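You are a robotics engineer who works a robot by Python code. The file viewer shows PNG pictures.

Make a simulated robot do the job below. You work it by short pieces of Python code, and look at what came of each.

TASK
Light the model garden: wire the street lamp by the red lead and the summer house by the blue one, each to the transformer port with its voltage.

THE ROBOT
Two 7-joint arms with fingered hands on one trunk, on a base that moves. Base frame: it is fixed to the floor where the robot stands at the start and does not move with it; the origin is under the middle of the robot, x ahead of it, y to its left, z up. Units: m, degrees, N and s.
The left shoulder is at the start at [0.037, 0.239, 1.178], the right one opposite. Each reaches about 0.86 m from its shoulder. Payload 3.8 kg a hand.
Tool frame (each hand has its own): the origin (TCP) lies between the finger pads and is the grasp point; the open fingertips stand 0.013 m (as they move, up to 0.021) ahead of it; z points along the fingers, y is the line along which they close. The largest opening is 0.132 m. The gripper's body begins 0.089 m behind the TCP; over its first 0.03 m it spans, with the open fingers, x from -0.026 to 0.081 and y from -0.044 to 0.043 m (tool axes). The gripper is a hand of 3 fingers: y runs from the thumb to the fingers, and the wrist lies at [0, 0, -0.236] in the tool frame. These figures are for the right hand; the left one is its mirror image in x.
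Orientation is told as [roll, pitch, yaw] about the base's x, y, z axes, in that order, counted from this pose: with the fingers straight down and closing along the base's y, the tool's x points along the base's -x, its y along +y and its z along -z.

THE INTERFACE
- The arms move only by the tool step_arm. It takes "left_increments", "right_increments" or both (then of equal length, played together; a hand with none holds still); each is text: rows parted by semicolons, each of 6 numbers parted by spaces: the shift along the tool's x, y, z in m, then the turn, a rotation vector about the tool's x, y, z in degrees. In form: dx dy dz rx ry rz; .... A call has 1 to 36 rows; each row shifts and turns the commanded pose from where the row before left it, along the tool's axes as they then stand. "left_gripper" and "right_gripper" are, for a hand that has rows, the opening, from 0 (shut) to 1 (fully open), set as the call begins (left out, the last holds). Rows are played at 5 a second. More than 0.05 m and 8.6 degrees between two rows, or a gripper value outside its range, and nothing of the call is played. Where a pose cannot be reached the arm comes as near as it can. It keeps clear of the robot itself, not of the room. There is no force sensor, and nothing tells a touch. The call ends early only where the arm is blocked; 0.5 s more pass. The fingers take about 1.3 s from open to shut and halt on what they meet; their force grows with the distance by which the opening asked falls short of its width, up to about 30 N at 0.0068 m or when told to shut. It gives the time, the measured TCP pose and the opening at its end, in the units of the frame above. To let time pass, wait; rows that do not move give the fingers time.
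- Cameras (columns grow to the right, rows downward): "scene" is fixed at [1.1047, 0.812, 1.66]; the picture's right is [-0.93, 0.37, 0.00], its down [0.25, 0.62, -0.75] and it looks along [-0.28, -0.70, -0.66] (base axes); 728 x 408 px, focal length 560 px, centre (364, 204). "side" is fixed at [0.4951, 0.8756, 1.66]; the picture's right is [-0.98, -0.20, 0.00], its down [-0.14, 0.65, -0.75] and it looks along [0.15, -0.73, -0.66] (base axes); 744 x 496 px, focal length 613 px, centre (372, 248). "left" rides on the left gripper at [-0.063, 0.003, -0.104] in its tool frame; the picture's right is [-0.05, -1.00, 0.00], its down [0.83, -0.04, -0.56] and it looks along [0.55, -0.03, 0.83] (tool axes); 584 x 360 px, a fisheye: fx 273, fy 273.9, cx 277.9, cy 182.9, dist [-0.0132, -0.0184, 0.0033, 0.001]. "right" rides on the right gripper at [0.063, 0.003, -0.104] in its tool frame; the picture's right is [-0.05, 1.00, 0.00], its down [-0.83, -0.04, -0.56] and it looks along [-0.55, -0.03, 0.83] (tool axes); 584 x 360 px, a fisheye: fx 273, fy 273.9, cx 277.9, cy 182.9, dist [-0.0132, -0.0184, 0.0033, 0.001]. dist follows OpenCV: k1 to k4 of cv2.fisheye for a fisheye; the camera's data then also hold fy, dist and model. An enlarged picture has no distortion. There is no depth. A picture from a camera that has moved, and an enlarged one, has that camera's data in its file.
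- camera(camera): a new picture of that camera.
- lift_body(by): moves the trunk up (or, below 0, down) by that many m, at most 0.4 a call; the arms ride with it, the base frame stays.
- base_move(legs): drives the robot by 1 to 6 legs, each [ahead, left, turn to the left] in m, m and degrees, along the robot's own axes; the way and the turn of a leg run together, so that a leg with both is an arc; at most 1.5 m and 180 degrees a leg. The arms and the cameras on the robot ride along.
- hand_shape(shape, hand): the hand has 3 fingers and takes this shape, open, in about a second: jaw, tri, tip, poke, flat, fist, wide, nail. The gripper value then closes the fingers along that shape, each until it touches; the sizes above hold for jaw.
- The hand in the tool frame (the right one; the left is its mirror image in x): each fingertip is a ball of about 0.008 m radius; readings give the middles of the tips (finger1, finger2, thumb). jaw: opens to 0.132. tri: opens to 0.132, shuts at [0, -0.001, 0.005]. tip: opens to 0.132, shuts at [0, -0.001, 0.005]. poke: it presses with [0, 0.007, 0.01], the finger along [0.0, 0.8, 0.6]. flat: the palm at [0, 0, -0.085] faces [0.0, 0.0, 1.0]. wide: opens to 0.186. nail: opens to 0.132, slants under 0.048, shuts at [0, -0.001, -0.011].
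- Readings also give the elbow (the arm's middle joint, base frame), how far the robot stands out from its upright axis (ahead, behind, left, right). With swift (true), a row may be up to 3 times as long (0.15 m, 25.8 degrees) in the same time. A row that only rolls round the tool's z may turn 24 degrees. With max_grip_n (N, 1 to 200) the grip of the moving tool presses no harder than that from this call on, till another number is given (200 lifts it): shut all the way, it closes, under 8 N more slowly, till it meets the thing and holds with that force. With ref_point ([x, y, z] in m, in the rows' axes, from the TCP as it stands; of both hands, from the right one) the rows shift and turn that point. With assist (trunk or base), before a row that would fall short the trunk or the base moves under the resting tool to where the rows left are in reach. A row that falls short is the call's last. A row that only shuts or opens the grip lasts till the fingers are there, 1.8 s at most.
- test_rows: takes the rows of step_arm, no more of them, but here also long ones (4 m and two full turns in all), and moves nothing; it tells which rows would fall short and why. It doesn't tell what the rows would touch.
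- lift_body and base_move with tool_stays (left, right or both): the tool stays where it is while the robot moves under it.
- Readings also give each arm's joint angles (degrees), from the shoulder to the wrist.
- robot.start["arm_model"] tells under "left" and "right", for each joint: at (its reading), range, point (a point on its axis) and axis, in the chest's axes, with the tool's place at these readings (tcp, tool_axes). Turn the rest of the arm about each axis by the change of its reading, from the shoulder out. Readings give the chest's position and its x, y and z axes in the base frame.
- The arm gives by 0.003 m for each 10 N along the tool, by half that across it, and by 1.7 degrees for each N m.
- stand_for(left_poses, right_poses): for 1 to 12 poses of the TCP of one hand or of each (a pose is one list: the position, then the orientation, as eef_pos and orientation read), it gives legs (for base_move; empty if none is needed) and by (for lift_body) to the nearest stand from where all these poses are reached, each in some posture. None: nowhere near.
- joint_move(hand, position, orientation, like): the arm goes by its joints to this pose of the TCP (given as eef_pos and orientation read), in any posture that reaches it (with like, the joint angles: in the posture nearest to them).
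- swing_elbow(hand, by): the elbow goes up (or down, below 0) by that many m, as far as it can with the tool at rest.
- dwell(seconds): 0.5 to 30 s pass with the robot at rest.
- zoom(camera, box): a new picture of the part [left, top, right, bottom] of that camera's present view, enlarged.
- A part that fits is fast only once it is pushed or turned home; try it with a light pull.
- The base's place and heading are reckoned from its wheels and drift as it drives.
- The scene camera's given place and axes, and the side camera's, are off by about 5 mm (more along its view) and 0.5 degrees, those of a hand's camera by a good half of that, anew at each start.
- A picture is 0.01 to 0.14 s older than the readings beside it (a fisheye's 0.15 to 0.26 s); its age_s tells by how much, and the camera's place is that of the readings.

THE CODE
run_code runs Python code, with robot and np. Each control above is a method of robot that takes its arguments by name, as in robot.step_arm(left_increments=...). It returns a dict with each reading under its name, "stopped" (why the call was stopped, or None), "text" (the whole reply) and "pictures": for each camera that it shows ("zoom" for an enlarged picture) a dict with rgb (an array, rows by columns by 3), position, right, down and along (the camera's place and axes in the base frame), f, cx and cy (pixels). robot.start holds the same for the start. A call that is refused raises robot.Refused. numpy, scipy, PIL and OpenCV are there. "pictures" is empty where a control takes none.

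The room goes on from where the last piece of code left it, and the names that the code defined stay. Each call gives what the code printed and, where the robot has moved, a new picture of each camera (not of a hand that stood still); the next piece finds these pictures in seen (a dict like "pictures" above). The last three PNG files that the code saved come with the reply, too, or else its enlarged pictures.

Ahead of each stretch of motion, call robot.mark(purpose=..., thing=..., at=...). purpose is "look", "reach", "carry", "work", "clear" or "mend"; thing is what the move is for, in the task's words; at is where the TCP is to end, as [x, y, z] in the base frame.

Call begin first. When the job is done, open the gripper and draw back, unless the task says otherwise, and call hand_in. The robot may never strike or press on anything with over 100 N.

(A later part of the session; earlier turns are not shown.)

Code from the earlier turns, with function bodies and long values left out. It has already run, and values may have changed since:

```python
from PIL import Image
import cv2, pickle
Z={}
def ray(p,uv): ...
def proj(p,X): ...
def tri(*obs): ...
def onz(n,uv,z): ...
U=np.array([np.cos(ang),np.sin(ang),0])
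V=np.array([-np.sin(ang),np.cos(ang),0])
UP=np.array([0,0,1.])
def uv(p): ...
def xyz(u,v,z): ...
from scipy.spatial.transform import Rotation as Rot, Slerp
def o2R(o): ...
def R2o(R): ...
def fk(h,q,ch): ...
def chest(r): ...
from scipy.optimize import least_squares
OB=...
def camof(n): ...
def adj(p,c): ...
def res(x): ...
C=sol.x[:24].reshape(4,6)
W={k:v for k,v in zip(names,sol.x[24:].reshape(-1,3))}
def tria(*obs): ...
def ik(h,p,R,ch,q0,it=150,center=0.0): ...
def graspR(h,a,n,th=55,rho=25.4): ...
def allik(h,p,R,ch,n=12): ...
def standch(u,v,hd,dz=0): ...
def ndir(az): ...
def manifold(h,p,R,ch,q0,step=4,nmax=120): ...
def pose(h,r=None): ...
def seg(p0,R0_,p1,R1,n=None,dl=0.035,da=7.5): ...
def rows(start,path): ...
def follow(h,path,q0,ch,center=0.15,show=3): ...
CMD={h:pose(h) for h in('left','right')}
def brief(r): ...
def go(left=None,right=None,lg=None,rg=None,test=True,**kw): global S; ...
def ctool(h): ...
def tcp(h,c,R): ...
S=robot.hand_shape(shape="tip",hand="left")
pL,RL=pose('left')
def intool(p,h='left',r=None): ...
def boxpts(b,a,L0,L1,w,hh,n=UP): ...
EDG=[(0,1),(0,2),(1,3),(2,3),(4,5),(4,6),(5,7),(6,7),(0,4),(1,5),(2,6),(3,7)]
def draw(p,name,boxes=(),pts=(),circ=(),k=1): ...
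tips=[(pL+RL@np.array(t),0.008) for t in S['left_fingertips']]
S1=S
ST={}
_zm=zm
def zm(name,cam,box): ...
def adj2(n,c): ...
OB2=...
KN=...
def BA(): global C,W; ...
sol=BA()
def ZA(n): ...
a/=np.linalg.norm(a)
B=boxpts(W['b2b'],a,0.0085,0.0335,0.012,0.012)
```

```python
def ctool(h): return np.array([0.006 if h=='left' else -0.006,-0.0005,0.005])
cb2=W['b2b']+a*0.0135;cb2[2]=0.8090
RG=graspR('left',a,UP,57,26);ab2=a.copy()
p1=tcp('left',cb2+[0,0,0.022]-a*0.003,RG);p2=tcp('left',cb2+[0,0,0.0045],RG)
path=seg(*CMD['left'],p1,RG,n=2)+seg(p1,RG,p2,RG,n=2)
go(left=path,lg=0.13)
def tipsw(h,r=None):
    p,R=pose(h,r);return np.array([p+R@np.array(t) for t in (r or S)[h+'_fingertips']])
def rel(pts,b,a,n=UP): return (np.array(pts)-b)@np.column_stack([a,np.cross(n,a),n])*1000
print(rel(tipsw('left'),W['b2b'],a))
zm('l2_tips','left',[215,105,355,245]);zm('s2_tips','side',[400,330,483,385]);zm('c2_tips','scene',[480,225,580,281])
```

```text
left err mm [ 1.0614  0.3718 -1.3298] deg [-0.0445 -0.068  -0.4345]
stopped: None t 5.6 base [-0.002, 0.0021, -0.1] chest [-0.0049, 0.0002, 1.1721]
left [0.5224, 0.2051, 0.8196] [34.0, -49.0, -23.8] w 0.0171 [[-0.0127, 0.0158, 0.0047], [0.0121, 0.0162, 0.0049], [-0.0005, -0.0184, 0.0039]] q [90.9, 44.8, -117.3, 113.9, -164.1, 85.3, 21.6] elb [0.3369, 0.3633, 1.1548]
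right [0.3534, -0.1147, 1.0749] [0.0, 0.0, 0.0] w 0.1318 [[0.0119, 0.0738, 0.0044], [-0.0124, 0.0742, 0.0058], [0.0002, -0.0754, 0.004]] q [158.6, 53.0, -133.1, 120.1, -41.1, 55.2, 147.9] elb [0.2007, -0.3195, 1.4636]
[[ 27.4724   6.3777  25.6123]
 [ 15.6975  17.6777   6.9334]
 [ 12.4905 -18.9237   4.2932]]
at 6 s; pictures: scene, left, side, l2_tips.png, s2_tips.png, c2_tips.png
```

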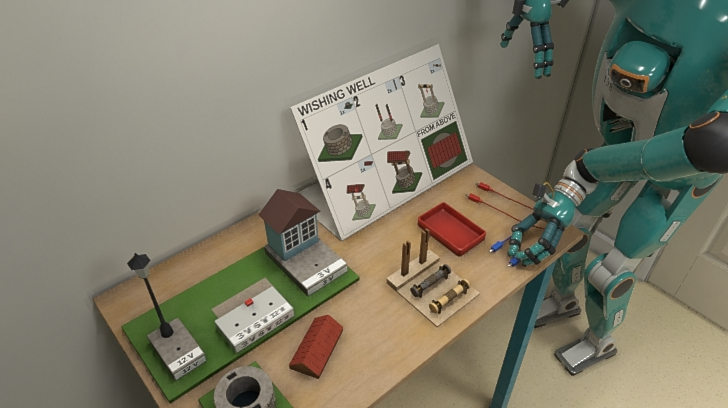

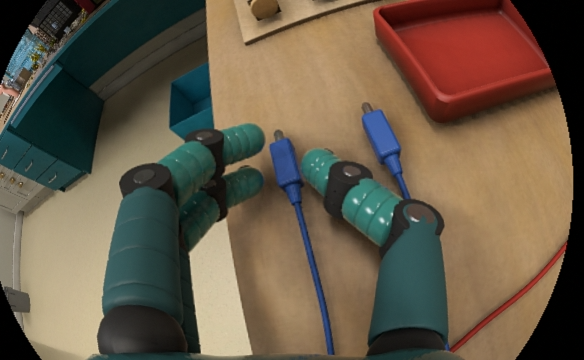

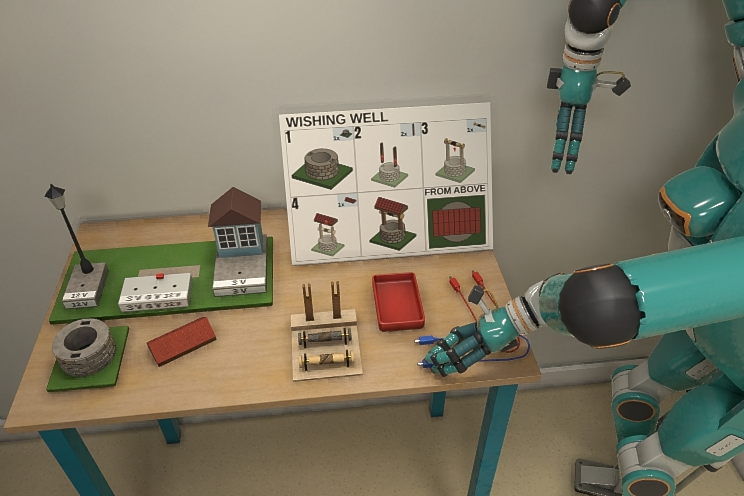

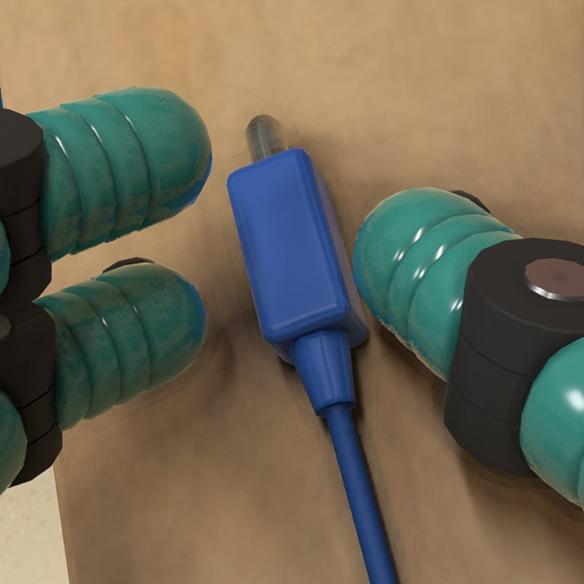

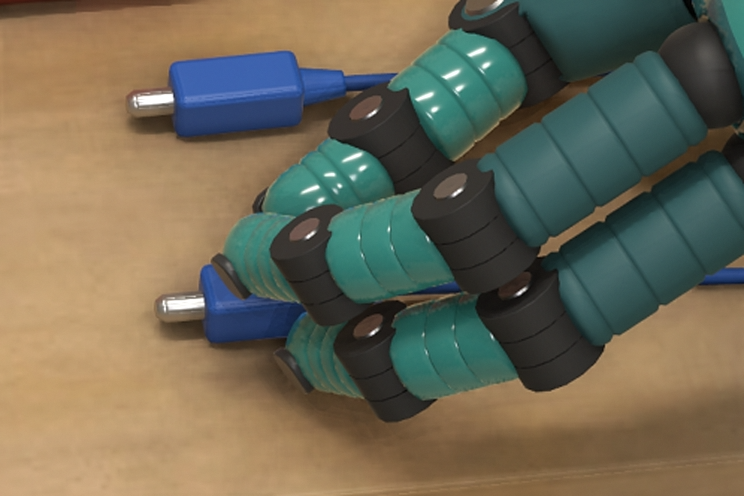

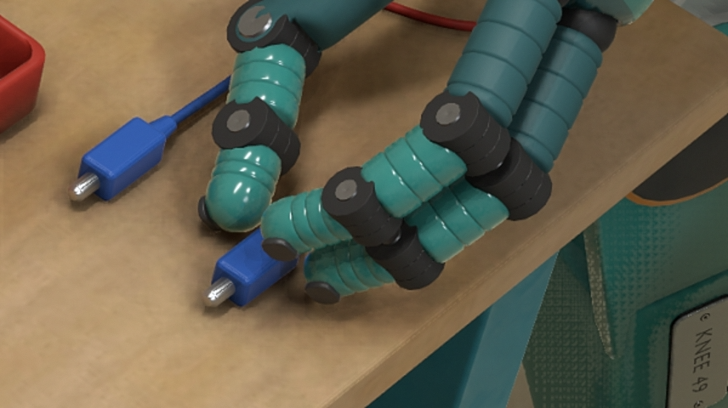

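```python
p,e=tria(('l2_tips',(265,132)),('s2_tips',(164,309)),('c2_tips',(213,298)));print(p,W['b2t'],e)
p0,Rc=CMD['left']
p1=p0+np.array([0,0,-0.0033])-a*0.0003+np.cross(UP,a)*0.0004
go(left=[(p1,Rc)])
print(rel(tipsw('left'),W['b2b'],a))
go(left=[(p1,Rc)]*2,lg=0.0,max_grip_n=7)
print(rel(tipsw('left'),W['b2b'],a))
zm('l3_tips','left',[215,105,355,245]);zm('s3_tips','side',[400,330,483,385]);zm('c3_tips','scene',[480,225,580,281])
```

```text
[0.5487 0.2153 0.8053] [0.5483 0.216  0.8068] [0.7, 0.5, 0.7]
left err mm [1.8726 0.2874 2.1702] deg [-0.024  -0.1859 -0.1591]
stopped: None t 6.0 base [-0.002, 0.0021, -0.1] chest [-0.0051, -0.0001, 1.1722]
left [0.5228, 0.2053, 0.8198] [34.1, -49.1, -23.6] w 0.0172 [[-0.0127, 0.0158, 0.0047], [0.0121, 0.0162, 0.0049], [-0.0005, -0.0184, 0.0039]] q [90.6, 44.6, -117.4, 113.8, -164.3, 85.4, 21.8] elb [0.3378, 0.3602, 1.1551]
right [0.3533, -0.1149, 1.075] [0.0, 0.0, 0.0] w 0.1318 [[0.0119, 0.0738, 0.0044], [-0.0124, 0.0742, 0.0058], [0.0002, -0.0754, 0.004]] q [158.5, 53.0, -133.1, 120.1, -41.1, 55.2, 147.9] elb [0.2007, -0.3195, 1.4636]
[[ 27.8475   6.5119  25.8382]
 [ 16.0569  17.7493   7.1315]
 [ 13.0314 -18.868    4.4967]]
left err mm [ 0.1726  0.3874 -0.6298] deg [-0.0045  0.0237 -0.2345]
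stopped: None t 7.3 base [-0.002, 0.0021, -0.1] chest [-0.0051, -0.0001, 1.1721]
left [0.5211, 0.2054, 0.817] [34.0, -48.9, -23.6] w 0.0034 [[-0.012, 0.0048, 0.0039], [0.0123, 0.0096, 0.0056], [0.0008, -0.0112, 0.0041]] q [90.5, 44.5, -117.4, 113.6, -164.2, 85.4, 21.7] elb [0.3382, 0.3558, 1.1502]
right [0.3533, -0.115, 1.0749] [0.0, 0.0, 0.0] w 0.1318 [[0.0119, 0.0738, 0.0044], [-0.0124, 0.0742, 0.0058], [0.0002, -0.0754, 0.004]] q [158.6, 53.0, -133.1, 120.1, -41.1, 55.2, 147.9] elb [0.2007, -0.3195, 1.4636]
[[ 22.6403  -2.4569  18.8691]
 [ 13.3708  12.5487   1.3955]
 [ 12.6798 -11.1849   3.2329]]
at 7 s; pictures: scene, left, side, l3_tips.png, s3_tips.png, c3_tips.png
```

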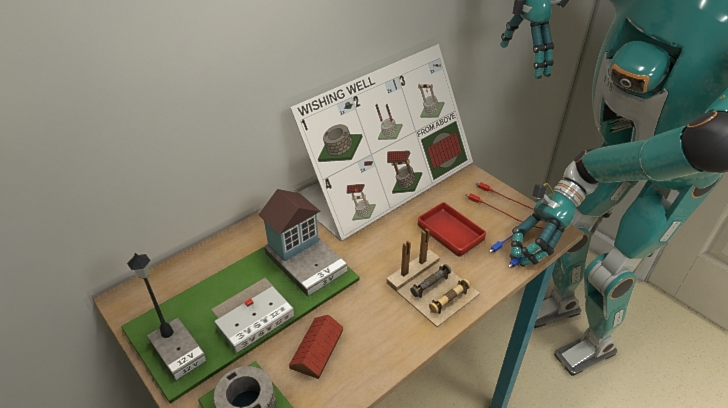

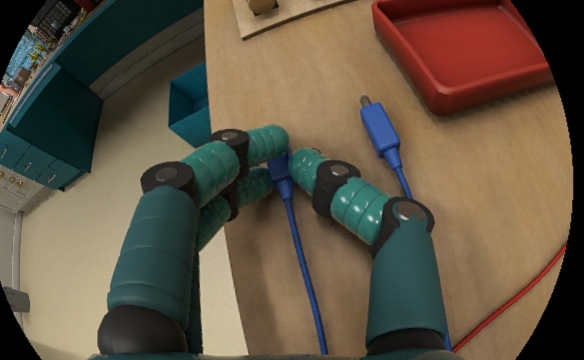

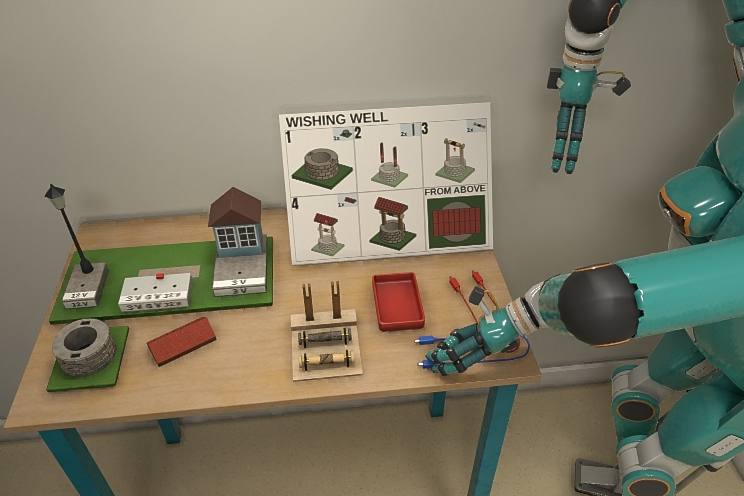

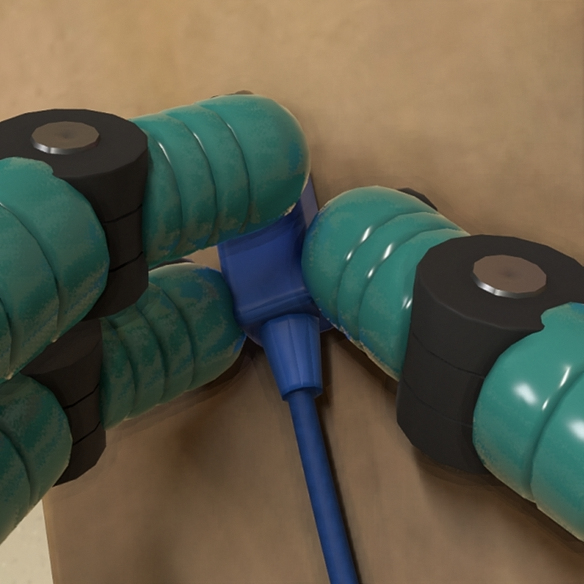

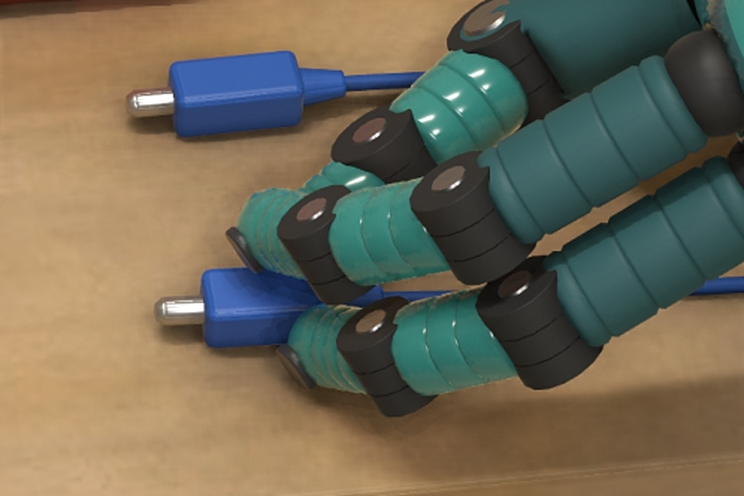

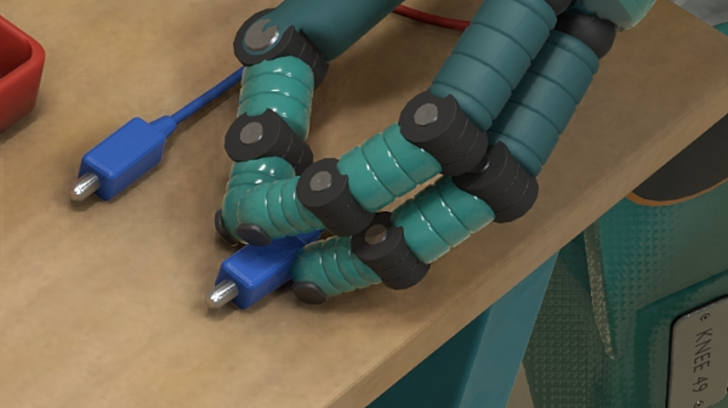

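```python
S3=S
p0,Rc=CMD['left']
p1=p0+np.array([0,0,0.075])+V*0.02-U*0.01
robot.mark(purpose="carry",thing="blue lead's first plug",at=list(map(float,p1)))
path=[(p0,Rc)]+seg(p0,Rc,p0+[0,0,0.008],Rc,n=1)+seg(p0+[0,0,0.008],Rc,p1,Rc,n=3)+[(p1,Rc)]
go(left=path,lg=0.0,max_grip_n=20)
def zat(name,cam,Xw,half=42):
    p=robot.start['pictures'][cam] if cam in('side','scene') else robot.camera(camera=cam)['pictures'][cam]
    i={'side':0,'scene':1,'left':2,'right':3}[cam]
    if i<2: pc=adj(p,C[i])
    else:
        Rt=pose(cam)[1];pc=adj(p,np.concatenate([Rt@C[i,:3],Rt@C[i,3:]]))
    q=proj(pc,Xw);H,Wd=p['rgb'].shape[:2]
    hx=half*(Wd/H if i<2 else 1);hy=half
    cx=np.clip(q[0],hx,Wd-hx);cy=np.clip(q[1],hy,H-hy)
    return zm(name,cam,[int(cx-hx),int(cy-hy),int(cx+hx),int(cy+hy)])
pc=pose('left')[0]
zm('l4_tips','left',[215,105,355,245]);zat('s4_tips','side',pc,35);zat('c4_tips','scene',pc,30)
```

```text
left err mm [-0.5155 -0.123  -0.2298] deg [-0.025   0.1416 -0.3098]
stopped: None t 8.9 base [-0.002, 0.0021, -0.1] chest [-0.0049, 0.0, 1.1722]
left [0.5045, 0.2206, 0.8924] [33.9, -48.8, -23.6] w 0.0035 [[-0.0123, 0.002, 0.0033], [0.0123, 0.0096, 0.0056], [-0.0003, -0.0098, 0.0027]] q [98.8, 53.5, -116.5, 126.6, -159.5, 88.1, 19.0] elb [0.3207, 0.3889, 1.21]
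right [0.3536, -0.1149, 1.0747] [0.0, 0.0, 0.0] w 0.1318 [[0.0119, 0.0738, 0.0044], [-0.0124, 0.0742, 0.0058], [0.0002, -0.0754, 0.004]] q [158.5, 52.9, -133.1, 120.0, -41.1, 55.2, 147.9] elb [0.2007, -0.3195, 1.4636]
at 9 s; pictures: scene, left, side, l4_tips.png, s4_tips.png, c4_tips.png
```

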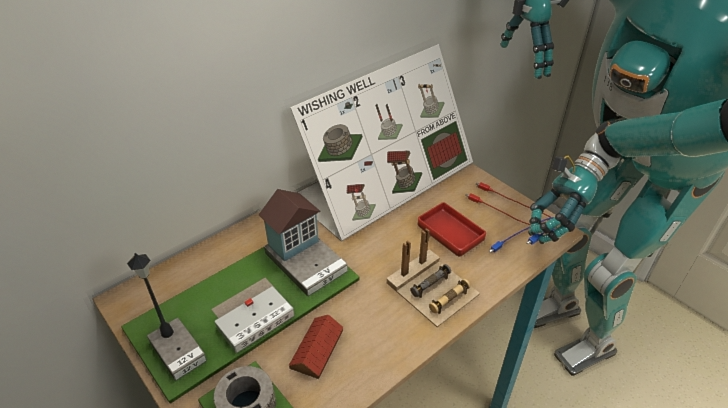

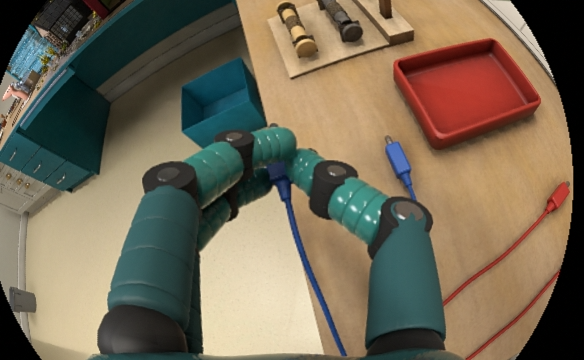

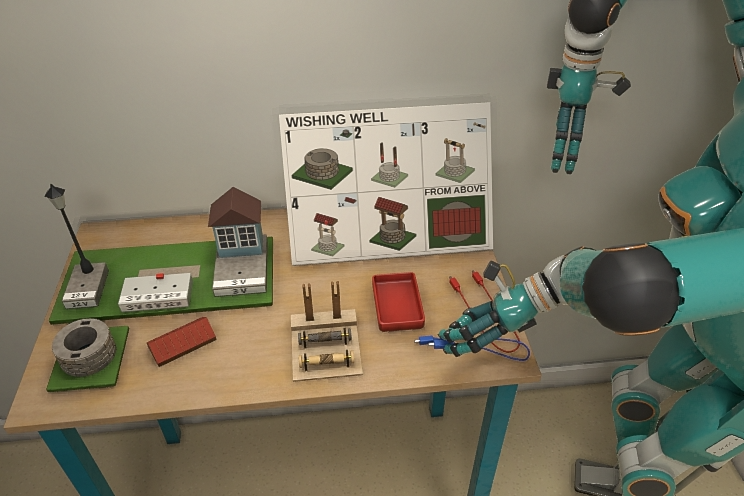

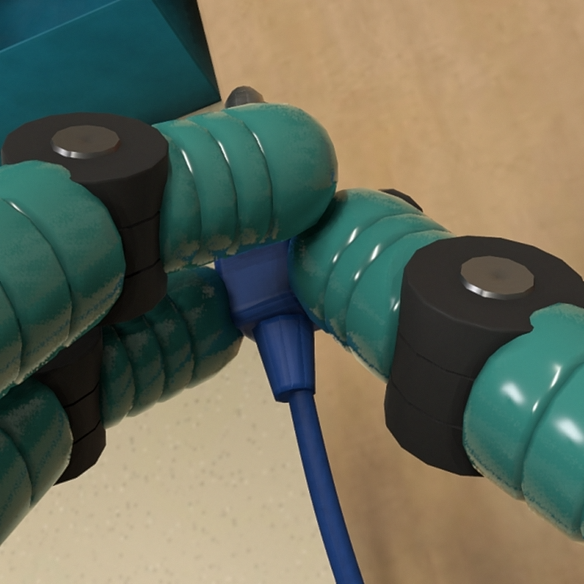

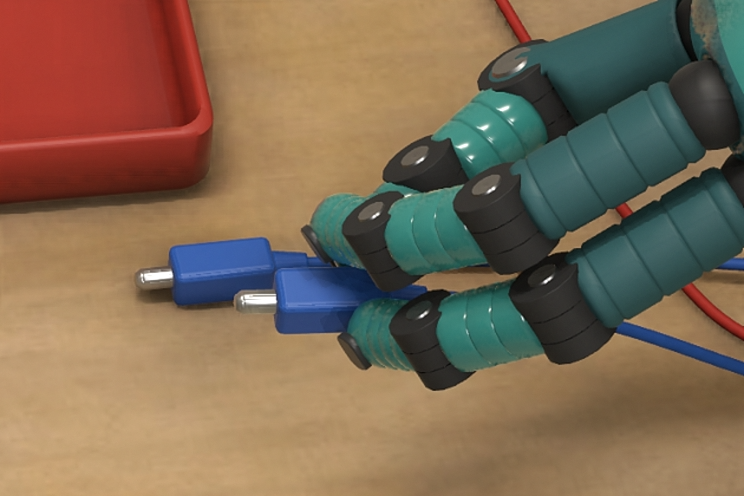

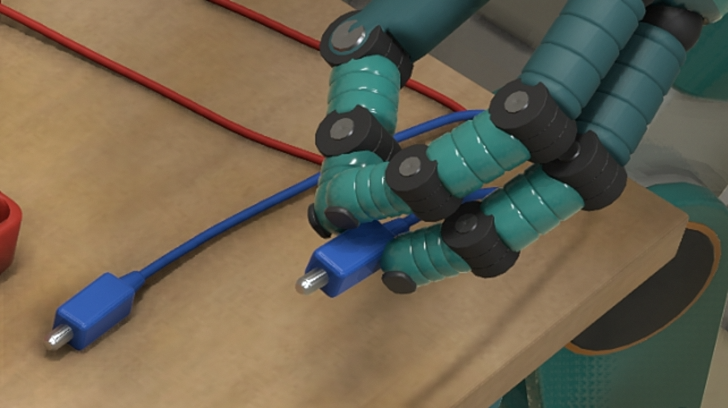

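```python
S4=S
p,e=tria(('l4_tips',(244,104)),('s4_tips',(244,301)),('c4_tips',(305,286)));print('pin end in tool',intool(p)*1000,e,'expected',RG.T@(W['b2t']-pose('left',S3)[0])*1000)
dv=V*0.085
robot.mark(purpose="reach",thing="blue lead's second plug",at=[0.533,0.157,0.817])
S=robot.base_move(legs=[[float(dv[0]),float(dv[1]),0]])
brief(S)
CMD={h:pose(h) for h in('left','right')}
zm('s5_blue','side',[405,310,529,392]);zm('c5_blue','scene',[465,205,586,273])
```

```text
pin end in tool [-4.9767  3.862  30.912 ] [0.8, 0.2, 0.8] expected [-5.9514  4.5361 29.9804]
stopped: None t 10.8 base [-0.0278, 0.0823, -0.0] chest [-0.0313, 0.0804, 1.172]
left [0.4776, 0.3015, 0.8927] [34.0, -48.9, -23.6] w 0.0033 [[-0.0123, 0.002, 0.0033], [0.0123, 0.0096, 0.0056], [-0.0003, -0.0098, 0.0027]] q [98.8, 53.5, -116.5, 126.7, -159.5, 88.1, 19.0] elb [0.2964, 0.473, 1.2087]
right [0.3281, -0.0338, 1.0761] [0.0, 0.0, 0.0] w 0.1318 [[0.0119, 0.0738, 0.0044], [-0.0124, 0.0742, 0.0058], [0.0002, -0.0754, 0.004]] q [158.5, 52.9, -133.1, 120.0, -41.1, 55.2, 147.9] elb [0.1741, -0.2413, 1.463]
at 11 s; pictures: scene, right, left, side, s5_blue.png, c5_blue.png
```

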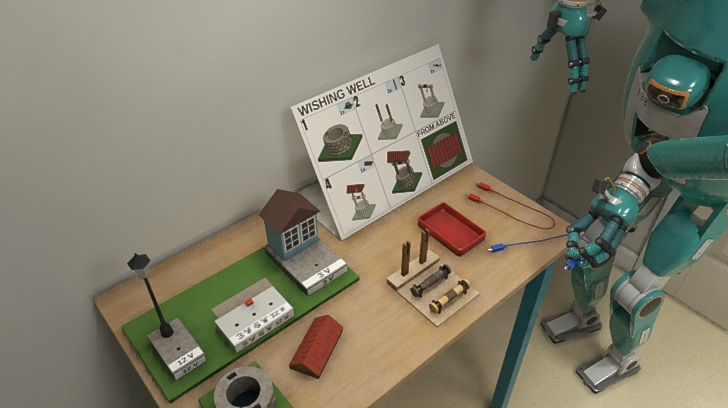

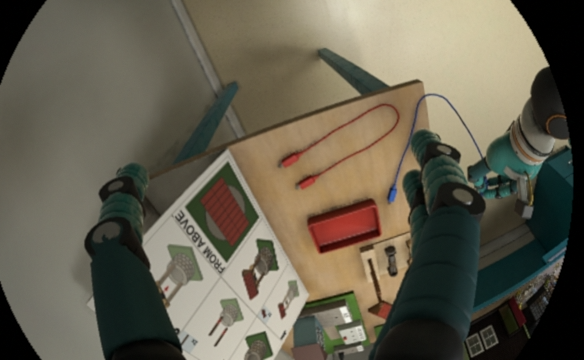

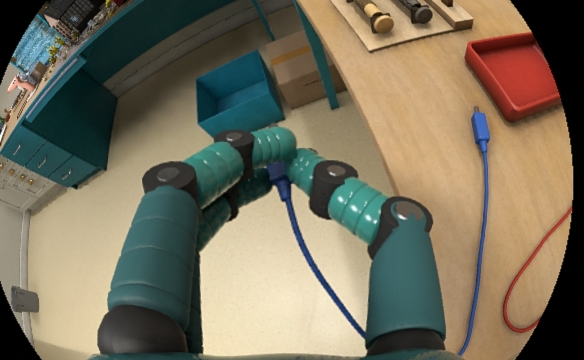

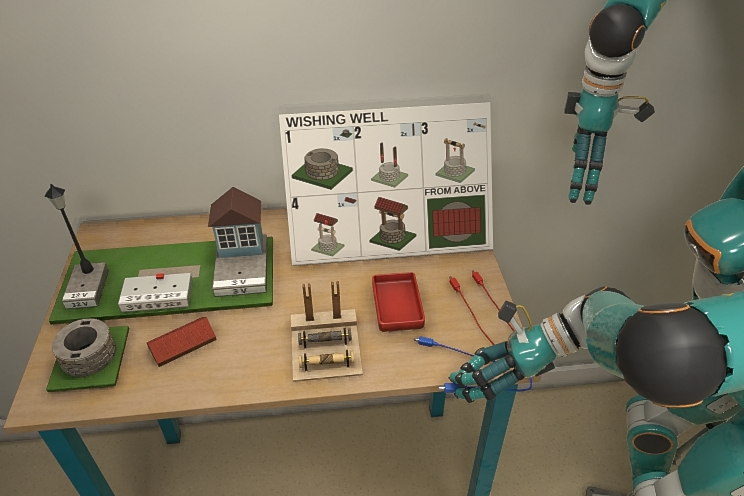

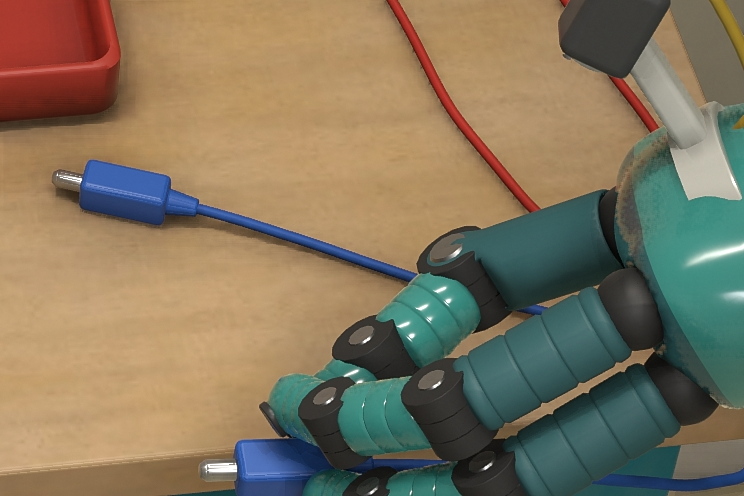

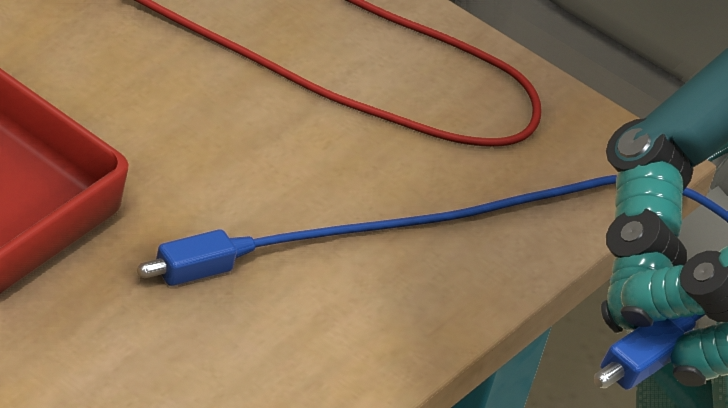

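```python
S5=S
t1,e1=tria(('s5_blue',(62,179)),('c5_blue',(148,270)));b1,e2=tria(('s5_blue',(196,208)),('c5_blue',(253,243)))
a1=t1-b1;print(t1,b1,e1,e2,np.linalg.norm(a1));a1[2]=0;a1/=np.linalg.norm(a1);print(np.degrees(np.arctan2(a1[1],a1[0])))
ch=chest(S)
cb1=b1+a1*0.0135;cb1[2]=0.809
RG1=graspR('right',a1,UP,57,26)
for o in allik('right',tcp('right',cb1,RG1),RG1,ch):
    print('--')
    for q,m,el in manifold('right',tcp('right',cb1,RG1),RG1,ch,o[0])[::1]: print('   ',np.round(q),round(m),el)
```

```text
[0.5625 0.1629 0.8065] [0.5217 0.166  0.807 ] [0.1, 0.1] [0.2, 0.2] 0.040834058944041705
-4.398328595061277
--
    [  88.    7. -100.   76. -158.   80.   -0.] 6 [ 0.3114 -0.0801  1.0862]
    [  94.    6. -107.   76. -152.   77.    5.] 12 [ 0.3143 -0.0662  1.1098]
    [  99.    4. -113.   75. -147.   74.   11.] 17 [ 0.3136 -0.0498  1.1322]
    [ 108.   -2. -126.   75. -135.   66.   21.] 21 [ 0.3019 -0.011   1.1706]
    [ 113.   -5. -132.   75. -130.   62.   25.] 15 [0.2908 0.0103 1.1854]
    [ 117.   -9. -139.   75. -125.   57.   30.] 8 [0.2767 0.0321 1.1967]
    [ 121.  -14. -145.   74. -120.   51.   34.] 2 [0.2599 0.0536 1.2039]
--
    [ 35. -22. -25.  74. -50. -62. 114.] 1 [ 0.1112 -0.01    0.9054]
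    [ 38. -17. -31.  74. -44. -67. 118.] 6 [ 0.1303 -0.0301  0.9033]
    [ 41. -13. -37.  75. -39. -71. 123.] 10 [ 0.1509 -0.0486  0.9054]
    [ 49.  -4. -49.  75. -27. -78. 134.] 19 [ 0.1938 -0.0793  0.9218]
    [ 53.  -1. -55.  75. -21. -80. 139.] 22 [ 0.2149 -0.0906  0.9354]
    [ 58.   2. -61.  75. -14. -82. 145.] 25 [ 0.235  -0.0988  0.952 ]
    [ 63.   4. -68.  75.  -8. -83. 151.] 21 [ 0.2536 -0.1038  0.9713]
    [ 68.   6. -74.  76.  -2. -84. 157.] 15 [ 0.2703 -0.1054  0.9926]
    [ 73.   7. -81.  76.   4. -83. 163.] 9 [ 0.2848 -0.1037  1.0154]
    [ 78.   8. -87.  76.  10. -83. 169.] 3 [ 0.2967 -0.0987  1.0392]
--
    [  98.    4. -112.   75.   32.  -75. -170.] 2 [ 0.3141 -0.0532  1.1281]
    [ 103.    2. -118.   75.   38.  -71. -165.] 7 [ 0.3106 -0.035   1.149 ]
    [ 112.   -4. -131.   75.   49.  -63. -155.] 16 [0.2932 0.0062 1.1829]
    [ 116.   -9. -137.   75.   54.  -58. -151.] 10 [0.2796 0.0279 1.1949]
    [ 120.  -13. -144.   75.   59.  -52. -147.] 3 [0.2633 0.0496 1.2029]
--
    [ 36. -19. -28.  74. 133.  65. -64.] 4 [ 0.1218 -0.0215  0.9038]
    [ 43. -10. -40.  75. 145.  73. -54.] 13 [ 0.163  -0.0583  0.9085]
    [ 47.  -6. -46.  75. 151.  76. -49.] 13 [ 0.1845 -0.0735  0.917 ]
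    [ 51.  -2. -52.  75. 157.  79. -43.] 7 [ 0.2058 -0.086   0.9291]
    [ 56.   1. -59.  75. 163.  81. -37.] 1 [ 0.2264 -0.0956  0.9445]
at 11 s; pictures: none, as the robot has not moved
```

```python
def caps(h,q,ch):
    p,R,pts,ax=fk(h,q,ch);s=1 if h=='right' else -1
    T=lambda x,y,z:p+R@np.array([s*x,y,z])
    return {'upper':(pts[1],pts[3],0.06),'fore':(pts[3],pts[5],0.05),'hand':(pts[5],T(0,0,-0.115),0.042),
      'cam':(T(0.03,0,-0.125),T(0.068,0,-0.113),0.018),'box':(T(-0.04,0,-0.115),T(-0.04,0,-0.14),0.02),
      'th':(T(0,-0.03,-0.09),T(0,-0.046,-0.042),0.012),'th2':(T(0,-0.046,-0.042),T(0,-0.013,0.004),0.01),
      'f':(T(0.012,0.03,-0.09),T(0.012,0.043,-0.042),0.011),'f2':(T(0.012,0.043,-0.042),T(0.012,0.008,0.005),0.009),
      'g':(T(-0.012,0.03,-0.09),T(-0.012,0.043,-0.042),0.011),'g2':(T(-0.012,0.043,-0.042),T(-0.012,0.012,0.005),0.009)}
def sph(cp,n=7):
    K=[];Pp=[];Rr=[]
    for k,(a_,b_,r_) in cp.items():
        for t in np.linspace(0,1,n): K.append(k);Pp.append(a_+(b_-a_)*t);Rr.append(r_)
    return K,np.array(Pp),np.array(Rr)
# boxes in table coordinates: lo, hi
OBS={'table':([0.385,-0.45,0.77],[1.262,0.068,0.801]),'wall':([-1,-0.8,0],[3,-0.47,3]),
'tray':([0.553,-0.195,0.8],[0.648,-0.057,0.828]),'posts':([0.712,-0.102,0.8],[0.78,-0.085,0.906]),'rack':([0.69,-0.11,0.8],[0.805,0.03,0.845]),
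'house':([0.848,-0.36,0.8],[0.952,-0.255,0.96]),'hplinth':([0.848,-0.35,0.8],[0.952,-0.17,0.837]),'trafo':([0.992,-0.226,0.8],[1.122,-0.155,0.837]),'redbtn':([1.047,-0.224,0.8],[1.066,-0.21,0.846]),
'lplinth':([1.163,-0.28,0.8],[1.225,-0.17,0.837]),'lpost':([1.182,-0.263,0.8],[1.206,-0.24,0.99]),'lantern':([1.17,-0.274,0.985],[1.216,-0.228,1.045]),
'well':([1.105,-0.108,0.8],[1.2,-0.012,0.86]),'roof':([0.93,-0.13,0.8],[1.06,-0.04,0.83]),'bench':([1.5,0.45,0],[2.3,2.1,1.1])}
for i in range(6):
    t0,t1_=i/6,(i+1)/6
    OBS['poster%d'%i]=([0.378,-0.45,0.8],[0.802,-0.255-0.148*t0,0.8+0.27*t1_])
UVM=np.array([U,V,UP])
def clear_room(h,q,ch,skip=(),k=2):
    K,Pp,Rr=sph(caps(h,q,ch));Q=Pp@UVM.T;o=[]
    for n,(lo,hi) in OBS.items():
        if n in skip: continue
        d=np.linalg.norm(np.maximum(np.maximum(np.array(lo)-Q,Q-np.array(hi)),0),axis=1)-Rr;i=d.argmin();o.append((round(d[i]*1000),n,K[i]))
    return sorted(o)[:k]
def clear_arms(ql,qr,ch):
    K1,P1,R1=sph(caps('left',ql,ch));K2,P2,R2=sph(caps('right',qr,ch))
    D=np.linalg.norm(P1[:,None]-P2[None],axis=2)-R1[:,None]-R2[None];i,j=np.unravel_index(D.argmin(),D.shape)
    return round(D[i,j]*1000),K1[i],K2[j]
def resample(dense,dl=0.04,da=8.0):
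    # dense: list of poses; keep as few as the row limits allow, evenly spaced
    w=[0]
    for (p0,Ra),(p1,Rb) in zip(dense,dense[1:]):
        w.append(w[-1]+max(np.linalg.norm(p1-p0)/dl,np.degrees(Rot.from_matrix(Ra.T@Rb).magnitude())/da))
    n=int(np.ceil(w[-1]*1.02));return [dense[min(len(dense)-1,int(np.searchsorted(w,w[-1]*k/n-1e-9)))] for k in range(1,n+1)]
def jpath(h,qs,ch,start,end,N=300):
    from scipy.interpolate import make_interp_spline
    qs=np.array(qs,float);ts=np.linspace(0,1,len(qs));f=make_interp_spline(ts,qs,k=min(2,len(qs)-1))
    D=[fk(h,f(t),ch)[:2] for t in np.linspace(0,1,N)]
    e0=start[0]-D[0][0];e1=end[0]-D[-1][0];r0=Rot.from_matrix(start[1]@D[0][1].T).as_rotvec();r1=Rot.from_matrix(end[1]@D[-1][1].T).as_rotvec()
    return [(p+e0*(1-t)+e1*t,Rot.from_rotvec(r0*(1-t)+r1*t).as_matrix()@R) for (p,R),t in zip(D,np.linspace(0,1,N))]
def check(left,right,ch=None,show=2,center=0.15):
    ch=ch or chest(S);n=max(len(left or []),len(right or []));Q={}
    for h,path in(('left',left),('right',right)):
        path=list(path) if path else [CMD[h]];path+= [path[-1]]*(n-len(path))
        Q[h]=follow(h,path,S[h+'_joint angles'],ch,show=0,center=center)
    for i in range(n):
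        if i%show and i!=n-1: continue
        l,r_=Q['left'][i],Q['right'][i]
        print(i,'arms',clear_arms(l[0],r_[0],ch),*(['L',np.round(l[0]),round(l[1],3),clear_room('left',l[0],ch)] if left else []),*(['R',np.round(r_[0]),round(r_[1],3),clear_room('right',r_[0],ch)] if right else []))
    return Q
# left: roll 35 deg about the plug's axis
pl,Rl=CMD['left'];cl=pl+Rl@ctool('left')
Rr_=Rot.from_rotvec(-ab2*np.radians(40)).as_matrix()@Rl
Lp=seg(pl,Rl,tcp('left',cl+[0,0,0.005],Rr_),Rr_,n=7)
hov=(tcp('right',cb1+[0,0,0.04]-a1*0.012-np.cross(UP,a1)*0.01,RG1),RG1)
qh,e,m,el=ik('right',*hov,ch,[105,0,-120,75,-140,70,18],center=0.1);print(qh,e,m)
Rp=resample(jpath('right',[S['right_joint angles'],qh],ch,CMD['right'],hov));print(len(Rp))
Q=check(Lp,Rp)
print(np.array([uv(p) for p,_ in Rp])[::2])
```

```text
[ 109.7656    5.5533 -118.3114   85.213  -138.2868   73.198    17.9666] 2.5747306776750733e-16 25.713150026537647
26
0 arms (204, 'fore', 'f') L [  97.   57. -115.  128. -164.   86.   22.] 0.0 [(91, 'table', 'th2'), (162, 'rack', 'th2')] R [ 143.   59. -115.  119.  -57.   67.  153.] 0.0 [(78, 'wall', 'upper'), (189, 'poster4', 'th')]
2 arms (233, 'fore', 'g') L [  98.   60. -120.  131. -164.   81.   35.] 0.049 [(93, 'table', 'th2'), (182, 'tray', 'th')] R [ 131.   58. -102.  117.  -69.   78.  145.] 0.0 [(62, 'wall', 'upper'), (164, 'poster3', 'th2')]
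4 arms (261, 'fore', 'g') L [  92.   66. -116.  133. -164.   78.   41.] 0.109 [(98, 'table', 'th'), (206, 'tray', 'th')] R [125.  54. -99. 114. -76.  82. 134.] 0.0 [(66, 'wall', 'upper'), (144, 'poster3', 'th2')]
6 arms (290, 'fore', 'g') L [  68.   73.  -92.  137. -164.   74.   37.] 0.163 [(94, 'table', 'th2'), (219, 'tray', 'th')] R [123.  51. -99. 112. -83.  85. 121.] 0.0 [(76, 'wall', 'upper'), (131, 'poster2', 'th2')]
8 arms (276, 'th', 'g') L [  39.   67.  -56.  135. -164.   69.   15.] 0.145 [(64, 'table', 'th2'), (193, 'tray', 'th2')] R [ 121.   47. -101.  109.  -89.   85.  109.] 0.0 [(90, 'wall', 'upper'), (120, 'poster2', 'th2')]
10 arms (213, 'th', 'box') L [  12.   34.  -17.  131. -164.   62.  -34.] 0.101 [(60, 'table', 'g2'), (151, 'tray', 'th2')] R [ 120.   43. -103.  106.  -95.   85.   96.] 0.0 [(105, 'wall', 'upper'), (111, 'poster2', 'f2')]
12 arms (183, 'th', 'box') L [   9.   -6.    6.  130. -164.   62.  -83.] 0.058 [(91, 'table', 'g2'), (163, 'tray', 'th2')] R [ 119.   38. -104.  104. -101.   84.   84.] 0.0 [(108, 'poster2', 'f2'), (110, 'poster1', 'f2')]
14 arms (161, 'th', 'box') L [   9.  -10.    8.  130. -164.   62.  -87.] 0.055 [(94, 'table', 'g2'), (165, 'tray', 'th2')] R [ 117.   34. -106.  101. -107.   83.   72.] 0.0 [(106, 'poster1', 'f2'), (112, 'poster2', 'f2')]
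16 arms (139, 'th', 'box') L [   9.  -10.    9.  130. -164.   62.  -87.] 0.055 [(94, 'table', 'g2'), (165, 'tray', 'th2')] R [ 116.   29. -108.   99. -112.   81.   61.] 0.0 [(110, 'poster1', 'f2'), (112, 'tray', 'th2')]
18 arms (118, 'th', 'box') L [   9.  -10.    9.  130. -164.   62.  -87.] 0.055 [(94, 'table', 'g2'), (165, 'tray', 'th2')] R [ 114.   25. -110.   96. -118.   79.   50.] 0.0 [(86, 'tray', 'th2'), (96, 'table', 'g2')]
20 arms (92, 'th', 'hand') L [   9.  -10.    9.  130. -164.   62.  -87.] 0.055 [(94, 'table', 'g2'), (165, 'tray', 'th2')] R [ 113.   19. -113.   93. -124.   77.   40.] 0.0 [(62, 'tray', 'th2'), (78, 'table', 'g2')]
22 arms (63, 'th', 'hand') L [   9.  -10.    9.  130. -164.   62.  -87.] 0.055 [(94, 'table', 'g2'), (165, 'tray', 'th2')] R [ 112.   14. -115.   90. -130.   75.   31.] 0.0 [(41, 'tray', 'th2'), (62, 'table', 'g2')]
24 arms (36, 'th', 'hand') L [   9.  -10.    9.  130. -164.   62.  -87.] 0.055 [(94, 'table', 'g2'), (165, 'tray', 'th2')] R [ 111.    8. -117.   87. -135.   74.   22.] 0.0 [(24, 'tray', 'g2'), (46, 'table', 'g2')]
25 arms (26, 'th', 'hand') L [   9.  -10.    9.  130. -164.   62.  -87.] 0.055 [(94, 'table', 'g2'), (165, 'tray', 'th2')] R [ 110.    5. -119.   85. -138.   73.   18.] 0.0 [(25, 'tray', 'g2'), (38, 'table', 'th2')]
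[[ 0.311  -0.147   1.0671]
 [ 0.3323 -0.1621  1.0513]
 [ 0.3545 -0.1741  1.0358]
 [ 0.3763 -0.1821  1.0212]
 [ 0.3995 -0.1865  1.0057]
 [ 0.4227 -0.1864  0.9899]
 [ 0.4454 -0.1816  0.9735]
 [ 0.468  -0.1714  0.9558]
 [ 0.4879 -0.1566  0.9384]
 [ 0.5071 -0.1352  0.9193]
 [ 0.5229 -0.1086  0.9004]
 [ 0.5348 -0.0773  0.8823]
 [ 0.5427 -0.0389  0.8644]]
at 11 s; pictures: none, as the robot has not moved
```

```python
qg,e,m,el=ik('right',tcp('right',cb1,RG1),RG1,ch,qh,center=0.1)
sl=np.cross(UP,ab2)
for pit,rol,dp in[(0,0,[0,0,0]),(20,0,[0,0,0]),(30,0,[0,0,0]),(30,15,[0,0,0]),(40,20,[0,0,0]),(20,0,0.02*V),(0,0,0.03*V+0.02*UP),(30,10,0.015*V)]:
    Rn=Rot.from_rotvec(sl*np.radians(pit)).as_matrix()@Rot.from_rotvec(-ab2*np.radians(rol)).as_matrix()@Rl
    ql,e,m,el=ik('left',tcp('left',cl+dp,Rn),Rn,ch,S['left_joint angles'],center=0.1)
    print(pit,rol,dp,np.round(ql),round(e,4),round(m),clear_arms(ql,qh,ch),clear_arms(ql,qg,ch))
```

```text
0 0 [0, 0, 0] [ 100.   53. -117.  127. -159.   88.   20.] 0.0 5 (-17, 'fore', 'fore') (-7, 'hand', 'fore')
20 0 [0, 0, 0] [  91.   63.  -95.  122. -136.   76.   -6.] 0.0 22 (29, 'hand', 'fore') (25, 'th', 'cam')
30 0 [0, 0, 0] [  92.   65.  -91.  116. -122.   71.  -17.] 0.0 28 (39, 'th', 'hand') (24, 'th', 'cam')
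30 15 [0, 0, 0] [  83.   70.  -84.  119. -126.   65.   -8.] 0.0 25 (46, 'th', 'cam') (28, 'th', 'cam')
40 20 [0, 0, 0] [  84.   72.  -82.  113. -111.   60.  -15.] 0.0 31 (49, 'th', 'cam') (33, 'th', 'cam')
20 0 [-0.0064  0.0189  0.    ] [  88.   67.  -93.  124. -138.   76.   -8.] 0.0 20 (42, 'hand', 'fore') (44, 'th', 'cam')
0 0 [-0.0097  0.0284  0.02  ] [  95.   63. -110.  132. -162.   88.   12.] 0.0 2 (19, 'fore', 'fore') (27, 'hand', 'fore')
30 10 [-0.0048  0.0142  0.    ] [  85.   71.  -85.  120. -125.   67.  -13.] 0.0 24 (55, 'th', 'hand') (41, 'th', 'cam')
at 11 s; pictures: none, as the robot has not moved
```

```python
Rn=Rot.from_rotvec(sl*np.radians(32)).as_matrix()@Rot.from_rotvec(-ab2*np.radians(12)).as_matrix()@Rl
Lp=seg(pl,Rl,tcp('left',cl+0.008*V-0.025*UP,Rn),Rn,n=10)
Rp=resample(jpath('right',[S['right_joint angles'],qh],ch,CMD['right'],hov),da=8.4);Rp.append(Rp[-1]);print(len(Rp))
Q=check(Lp,Rp,show=6)
print(clear_arms(Q['left'][-1][0],qg,ch))
go(left=Lp,right=Rp,rg=0.13)
```

```text
26
0 arms (193, 'fore', 'f') L [  98.   56. -114.  127. -157.   85.   17.] 0.0 [(88, 'table', 'th2'), (160, 'tray', 'th')] R [ 143.   59. -115.  119.  -57.   67.  153.] 0.0 [(78, 'wall', 'upper'), (189, 'poster4', 'th')]
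6 arms (211, 'fore', 'box') L [  85.   67.  -91.  122. -139.   70.   -2.] 0.0 [(80, 'table', 'th2'), (161, 'rack', 'f2')] R [123.  50. -99. 111. -84.  85. 120.] 0.0 [(78, 'wall', 'upper'), (129, 'poster2', 'th2')]
12 arms (153, 'fore', 'fore') L [  80.   69.  -83.  117. -126.   65.  -12.] 0.0 [(77, 'table', 'th2'), (160, 'rack', 'f2')] R [ 118.   37. -105.  103. -102.   84.   81.] 0.0 [(108, 'poster1', 'f2'), (108, 'poster2', 'f2')]
18 arms (88, 'fore', 'fore') L [  80.   69.  -82.  117. -126.   65.  -13.] 0.0 [(77, 'table', 'th2'), (160, 'rack', 'f2')] R [ 114.   23. -111.   95. -121.   78.   47.] 0.0 [(77, 'tray', 'th2'), (89, 'table', 'g2')]
24 arms (48, 'th', 'th') L [  80.   69.  -82.  117. -126.   65.  -13.] 0.0 [(77, 'table', 'th2'), (160, 'rack', 'f2')] R [ 110.    5. -119.   85. -138.   73.   18.] 0.0 [(25, 'tray', 'g2'), (38, 'table', 'th2')]
25 arms (48, 'th', 'th') L [  80.   69.  -82.  117. -126.   65.  -13.] 0.0 [(77, 'table', 'th2'), (160, 'rack', 'f2')] R [ 110.    6. -118.   85. -138.   73.   18.] 0.0 [(25, 'tray', 'g2'), (38, 'table', 'th2')]
(40, 'th', 'cam')
left err mm [-0.3628  1.3657 -1.0226] deg [ 0.0394 -0.032  -0.0295]
right err mm [ 0.1968  1.6406 -0.2298] deg [ 0.1723 -0.0948  0.1444]
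stopped: None t 16.4 base [-0.0279, 0.0824, -0.0] chest [-0.0311, 0.0808, 1.1719]
left [0.4782, 0.3133, 0.8664] [1.2, -26.4, 0.6] w 0.0028 [[-0.0116, 0.0026, 0.0023], [0.0123, 0.0096, 0.0056], [-0.0008, -0.01, 0.0041]] q [102.6, 67.0, -111.5, 116.5, -124.0, 51.6, -1.3] elb [0.2571, 0.5258, 1.2473]
right [0.5217, 0.1598, 0.8562] [33.9, 49.1, -142.5] w 0.0157 [[0.0121, 0.0154, 0.0046], [-0.0115, 0.0154, 0.0045], [-0.0002, -0.0183, 0.0036]] q [120.9, -2.3, -131.2, 84.9, -128.0, 62.7, 29.0] elb [0.2886, 0.01, 1.2312]
at 16 s; pictures: scene, right, left, side
```

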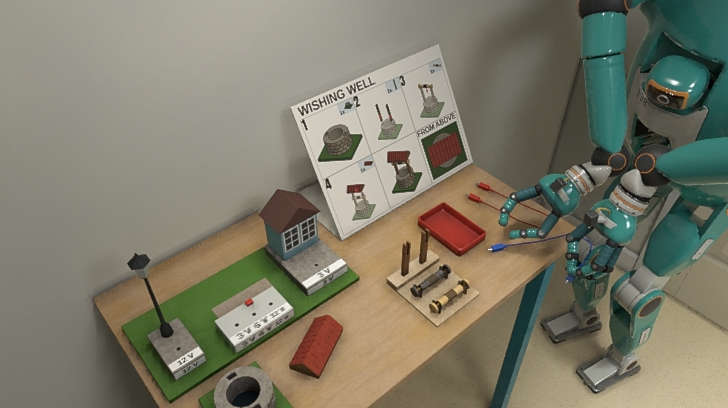

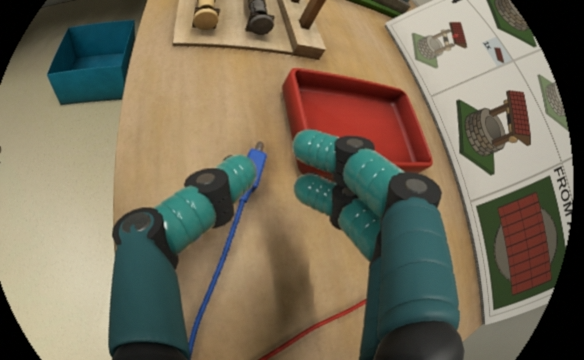

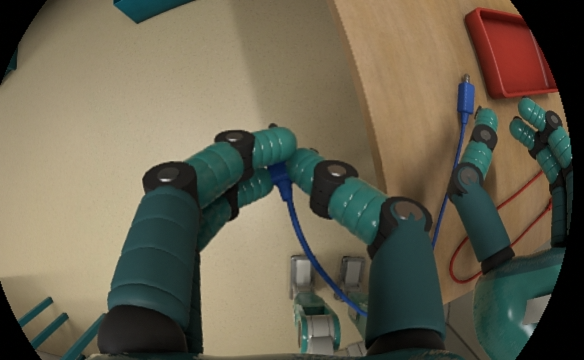

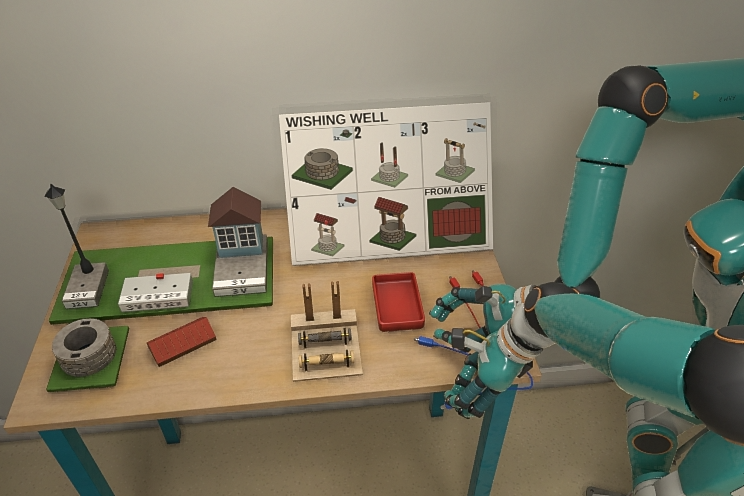

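```python
S6=S
zm('r6_tips','right',[215,105,355,245]);zm('s6_tips','side',[400,290,498,355]);zm('c6_tips','scene',[470,195,580,257])
```

```text
at 16 s; pictures: r6_tips.png, s6_tips.png, c6_tips.png
```

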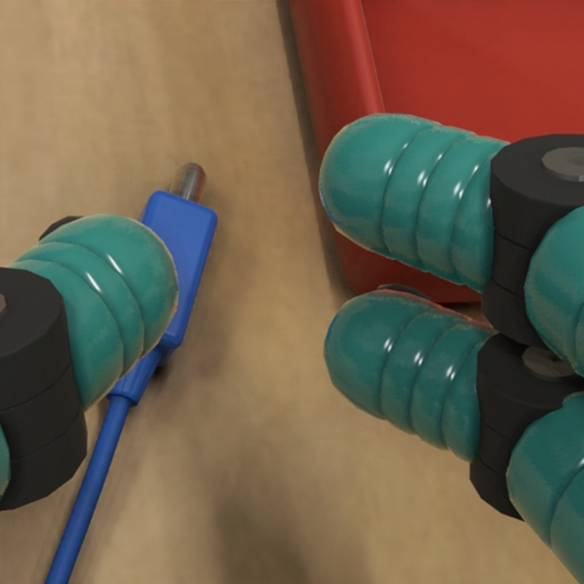

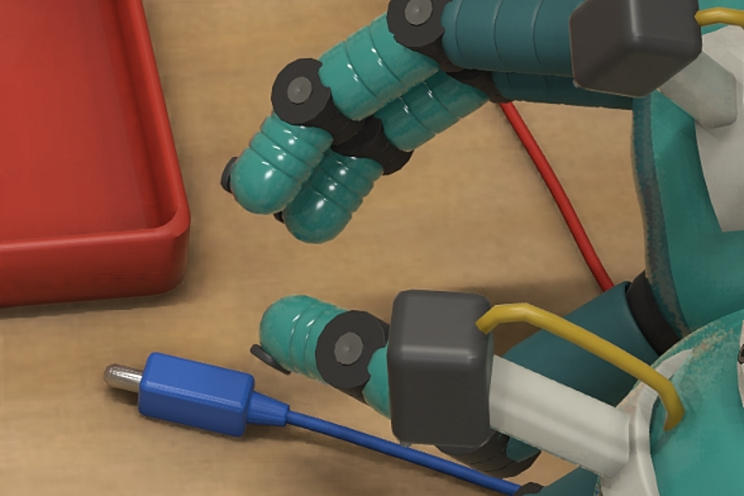

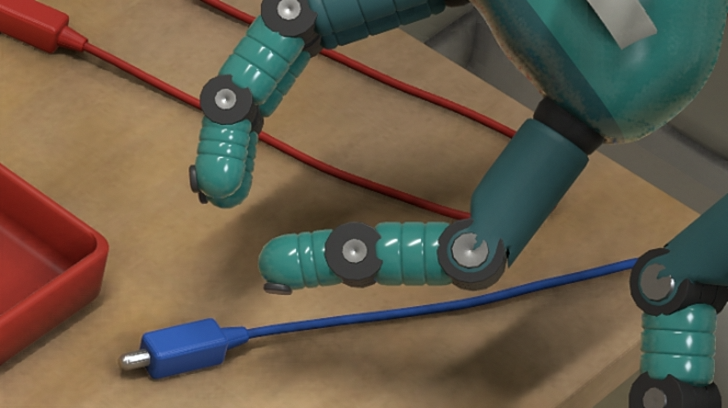

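```python
zm('l6_tips','left',[440,60,560,180]);zm('r6_rack','right',[170,0,330,110])
```

```text
at 16 s; pictures: l6_tips.png, r6_rack.png
```

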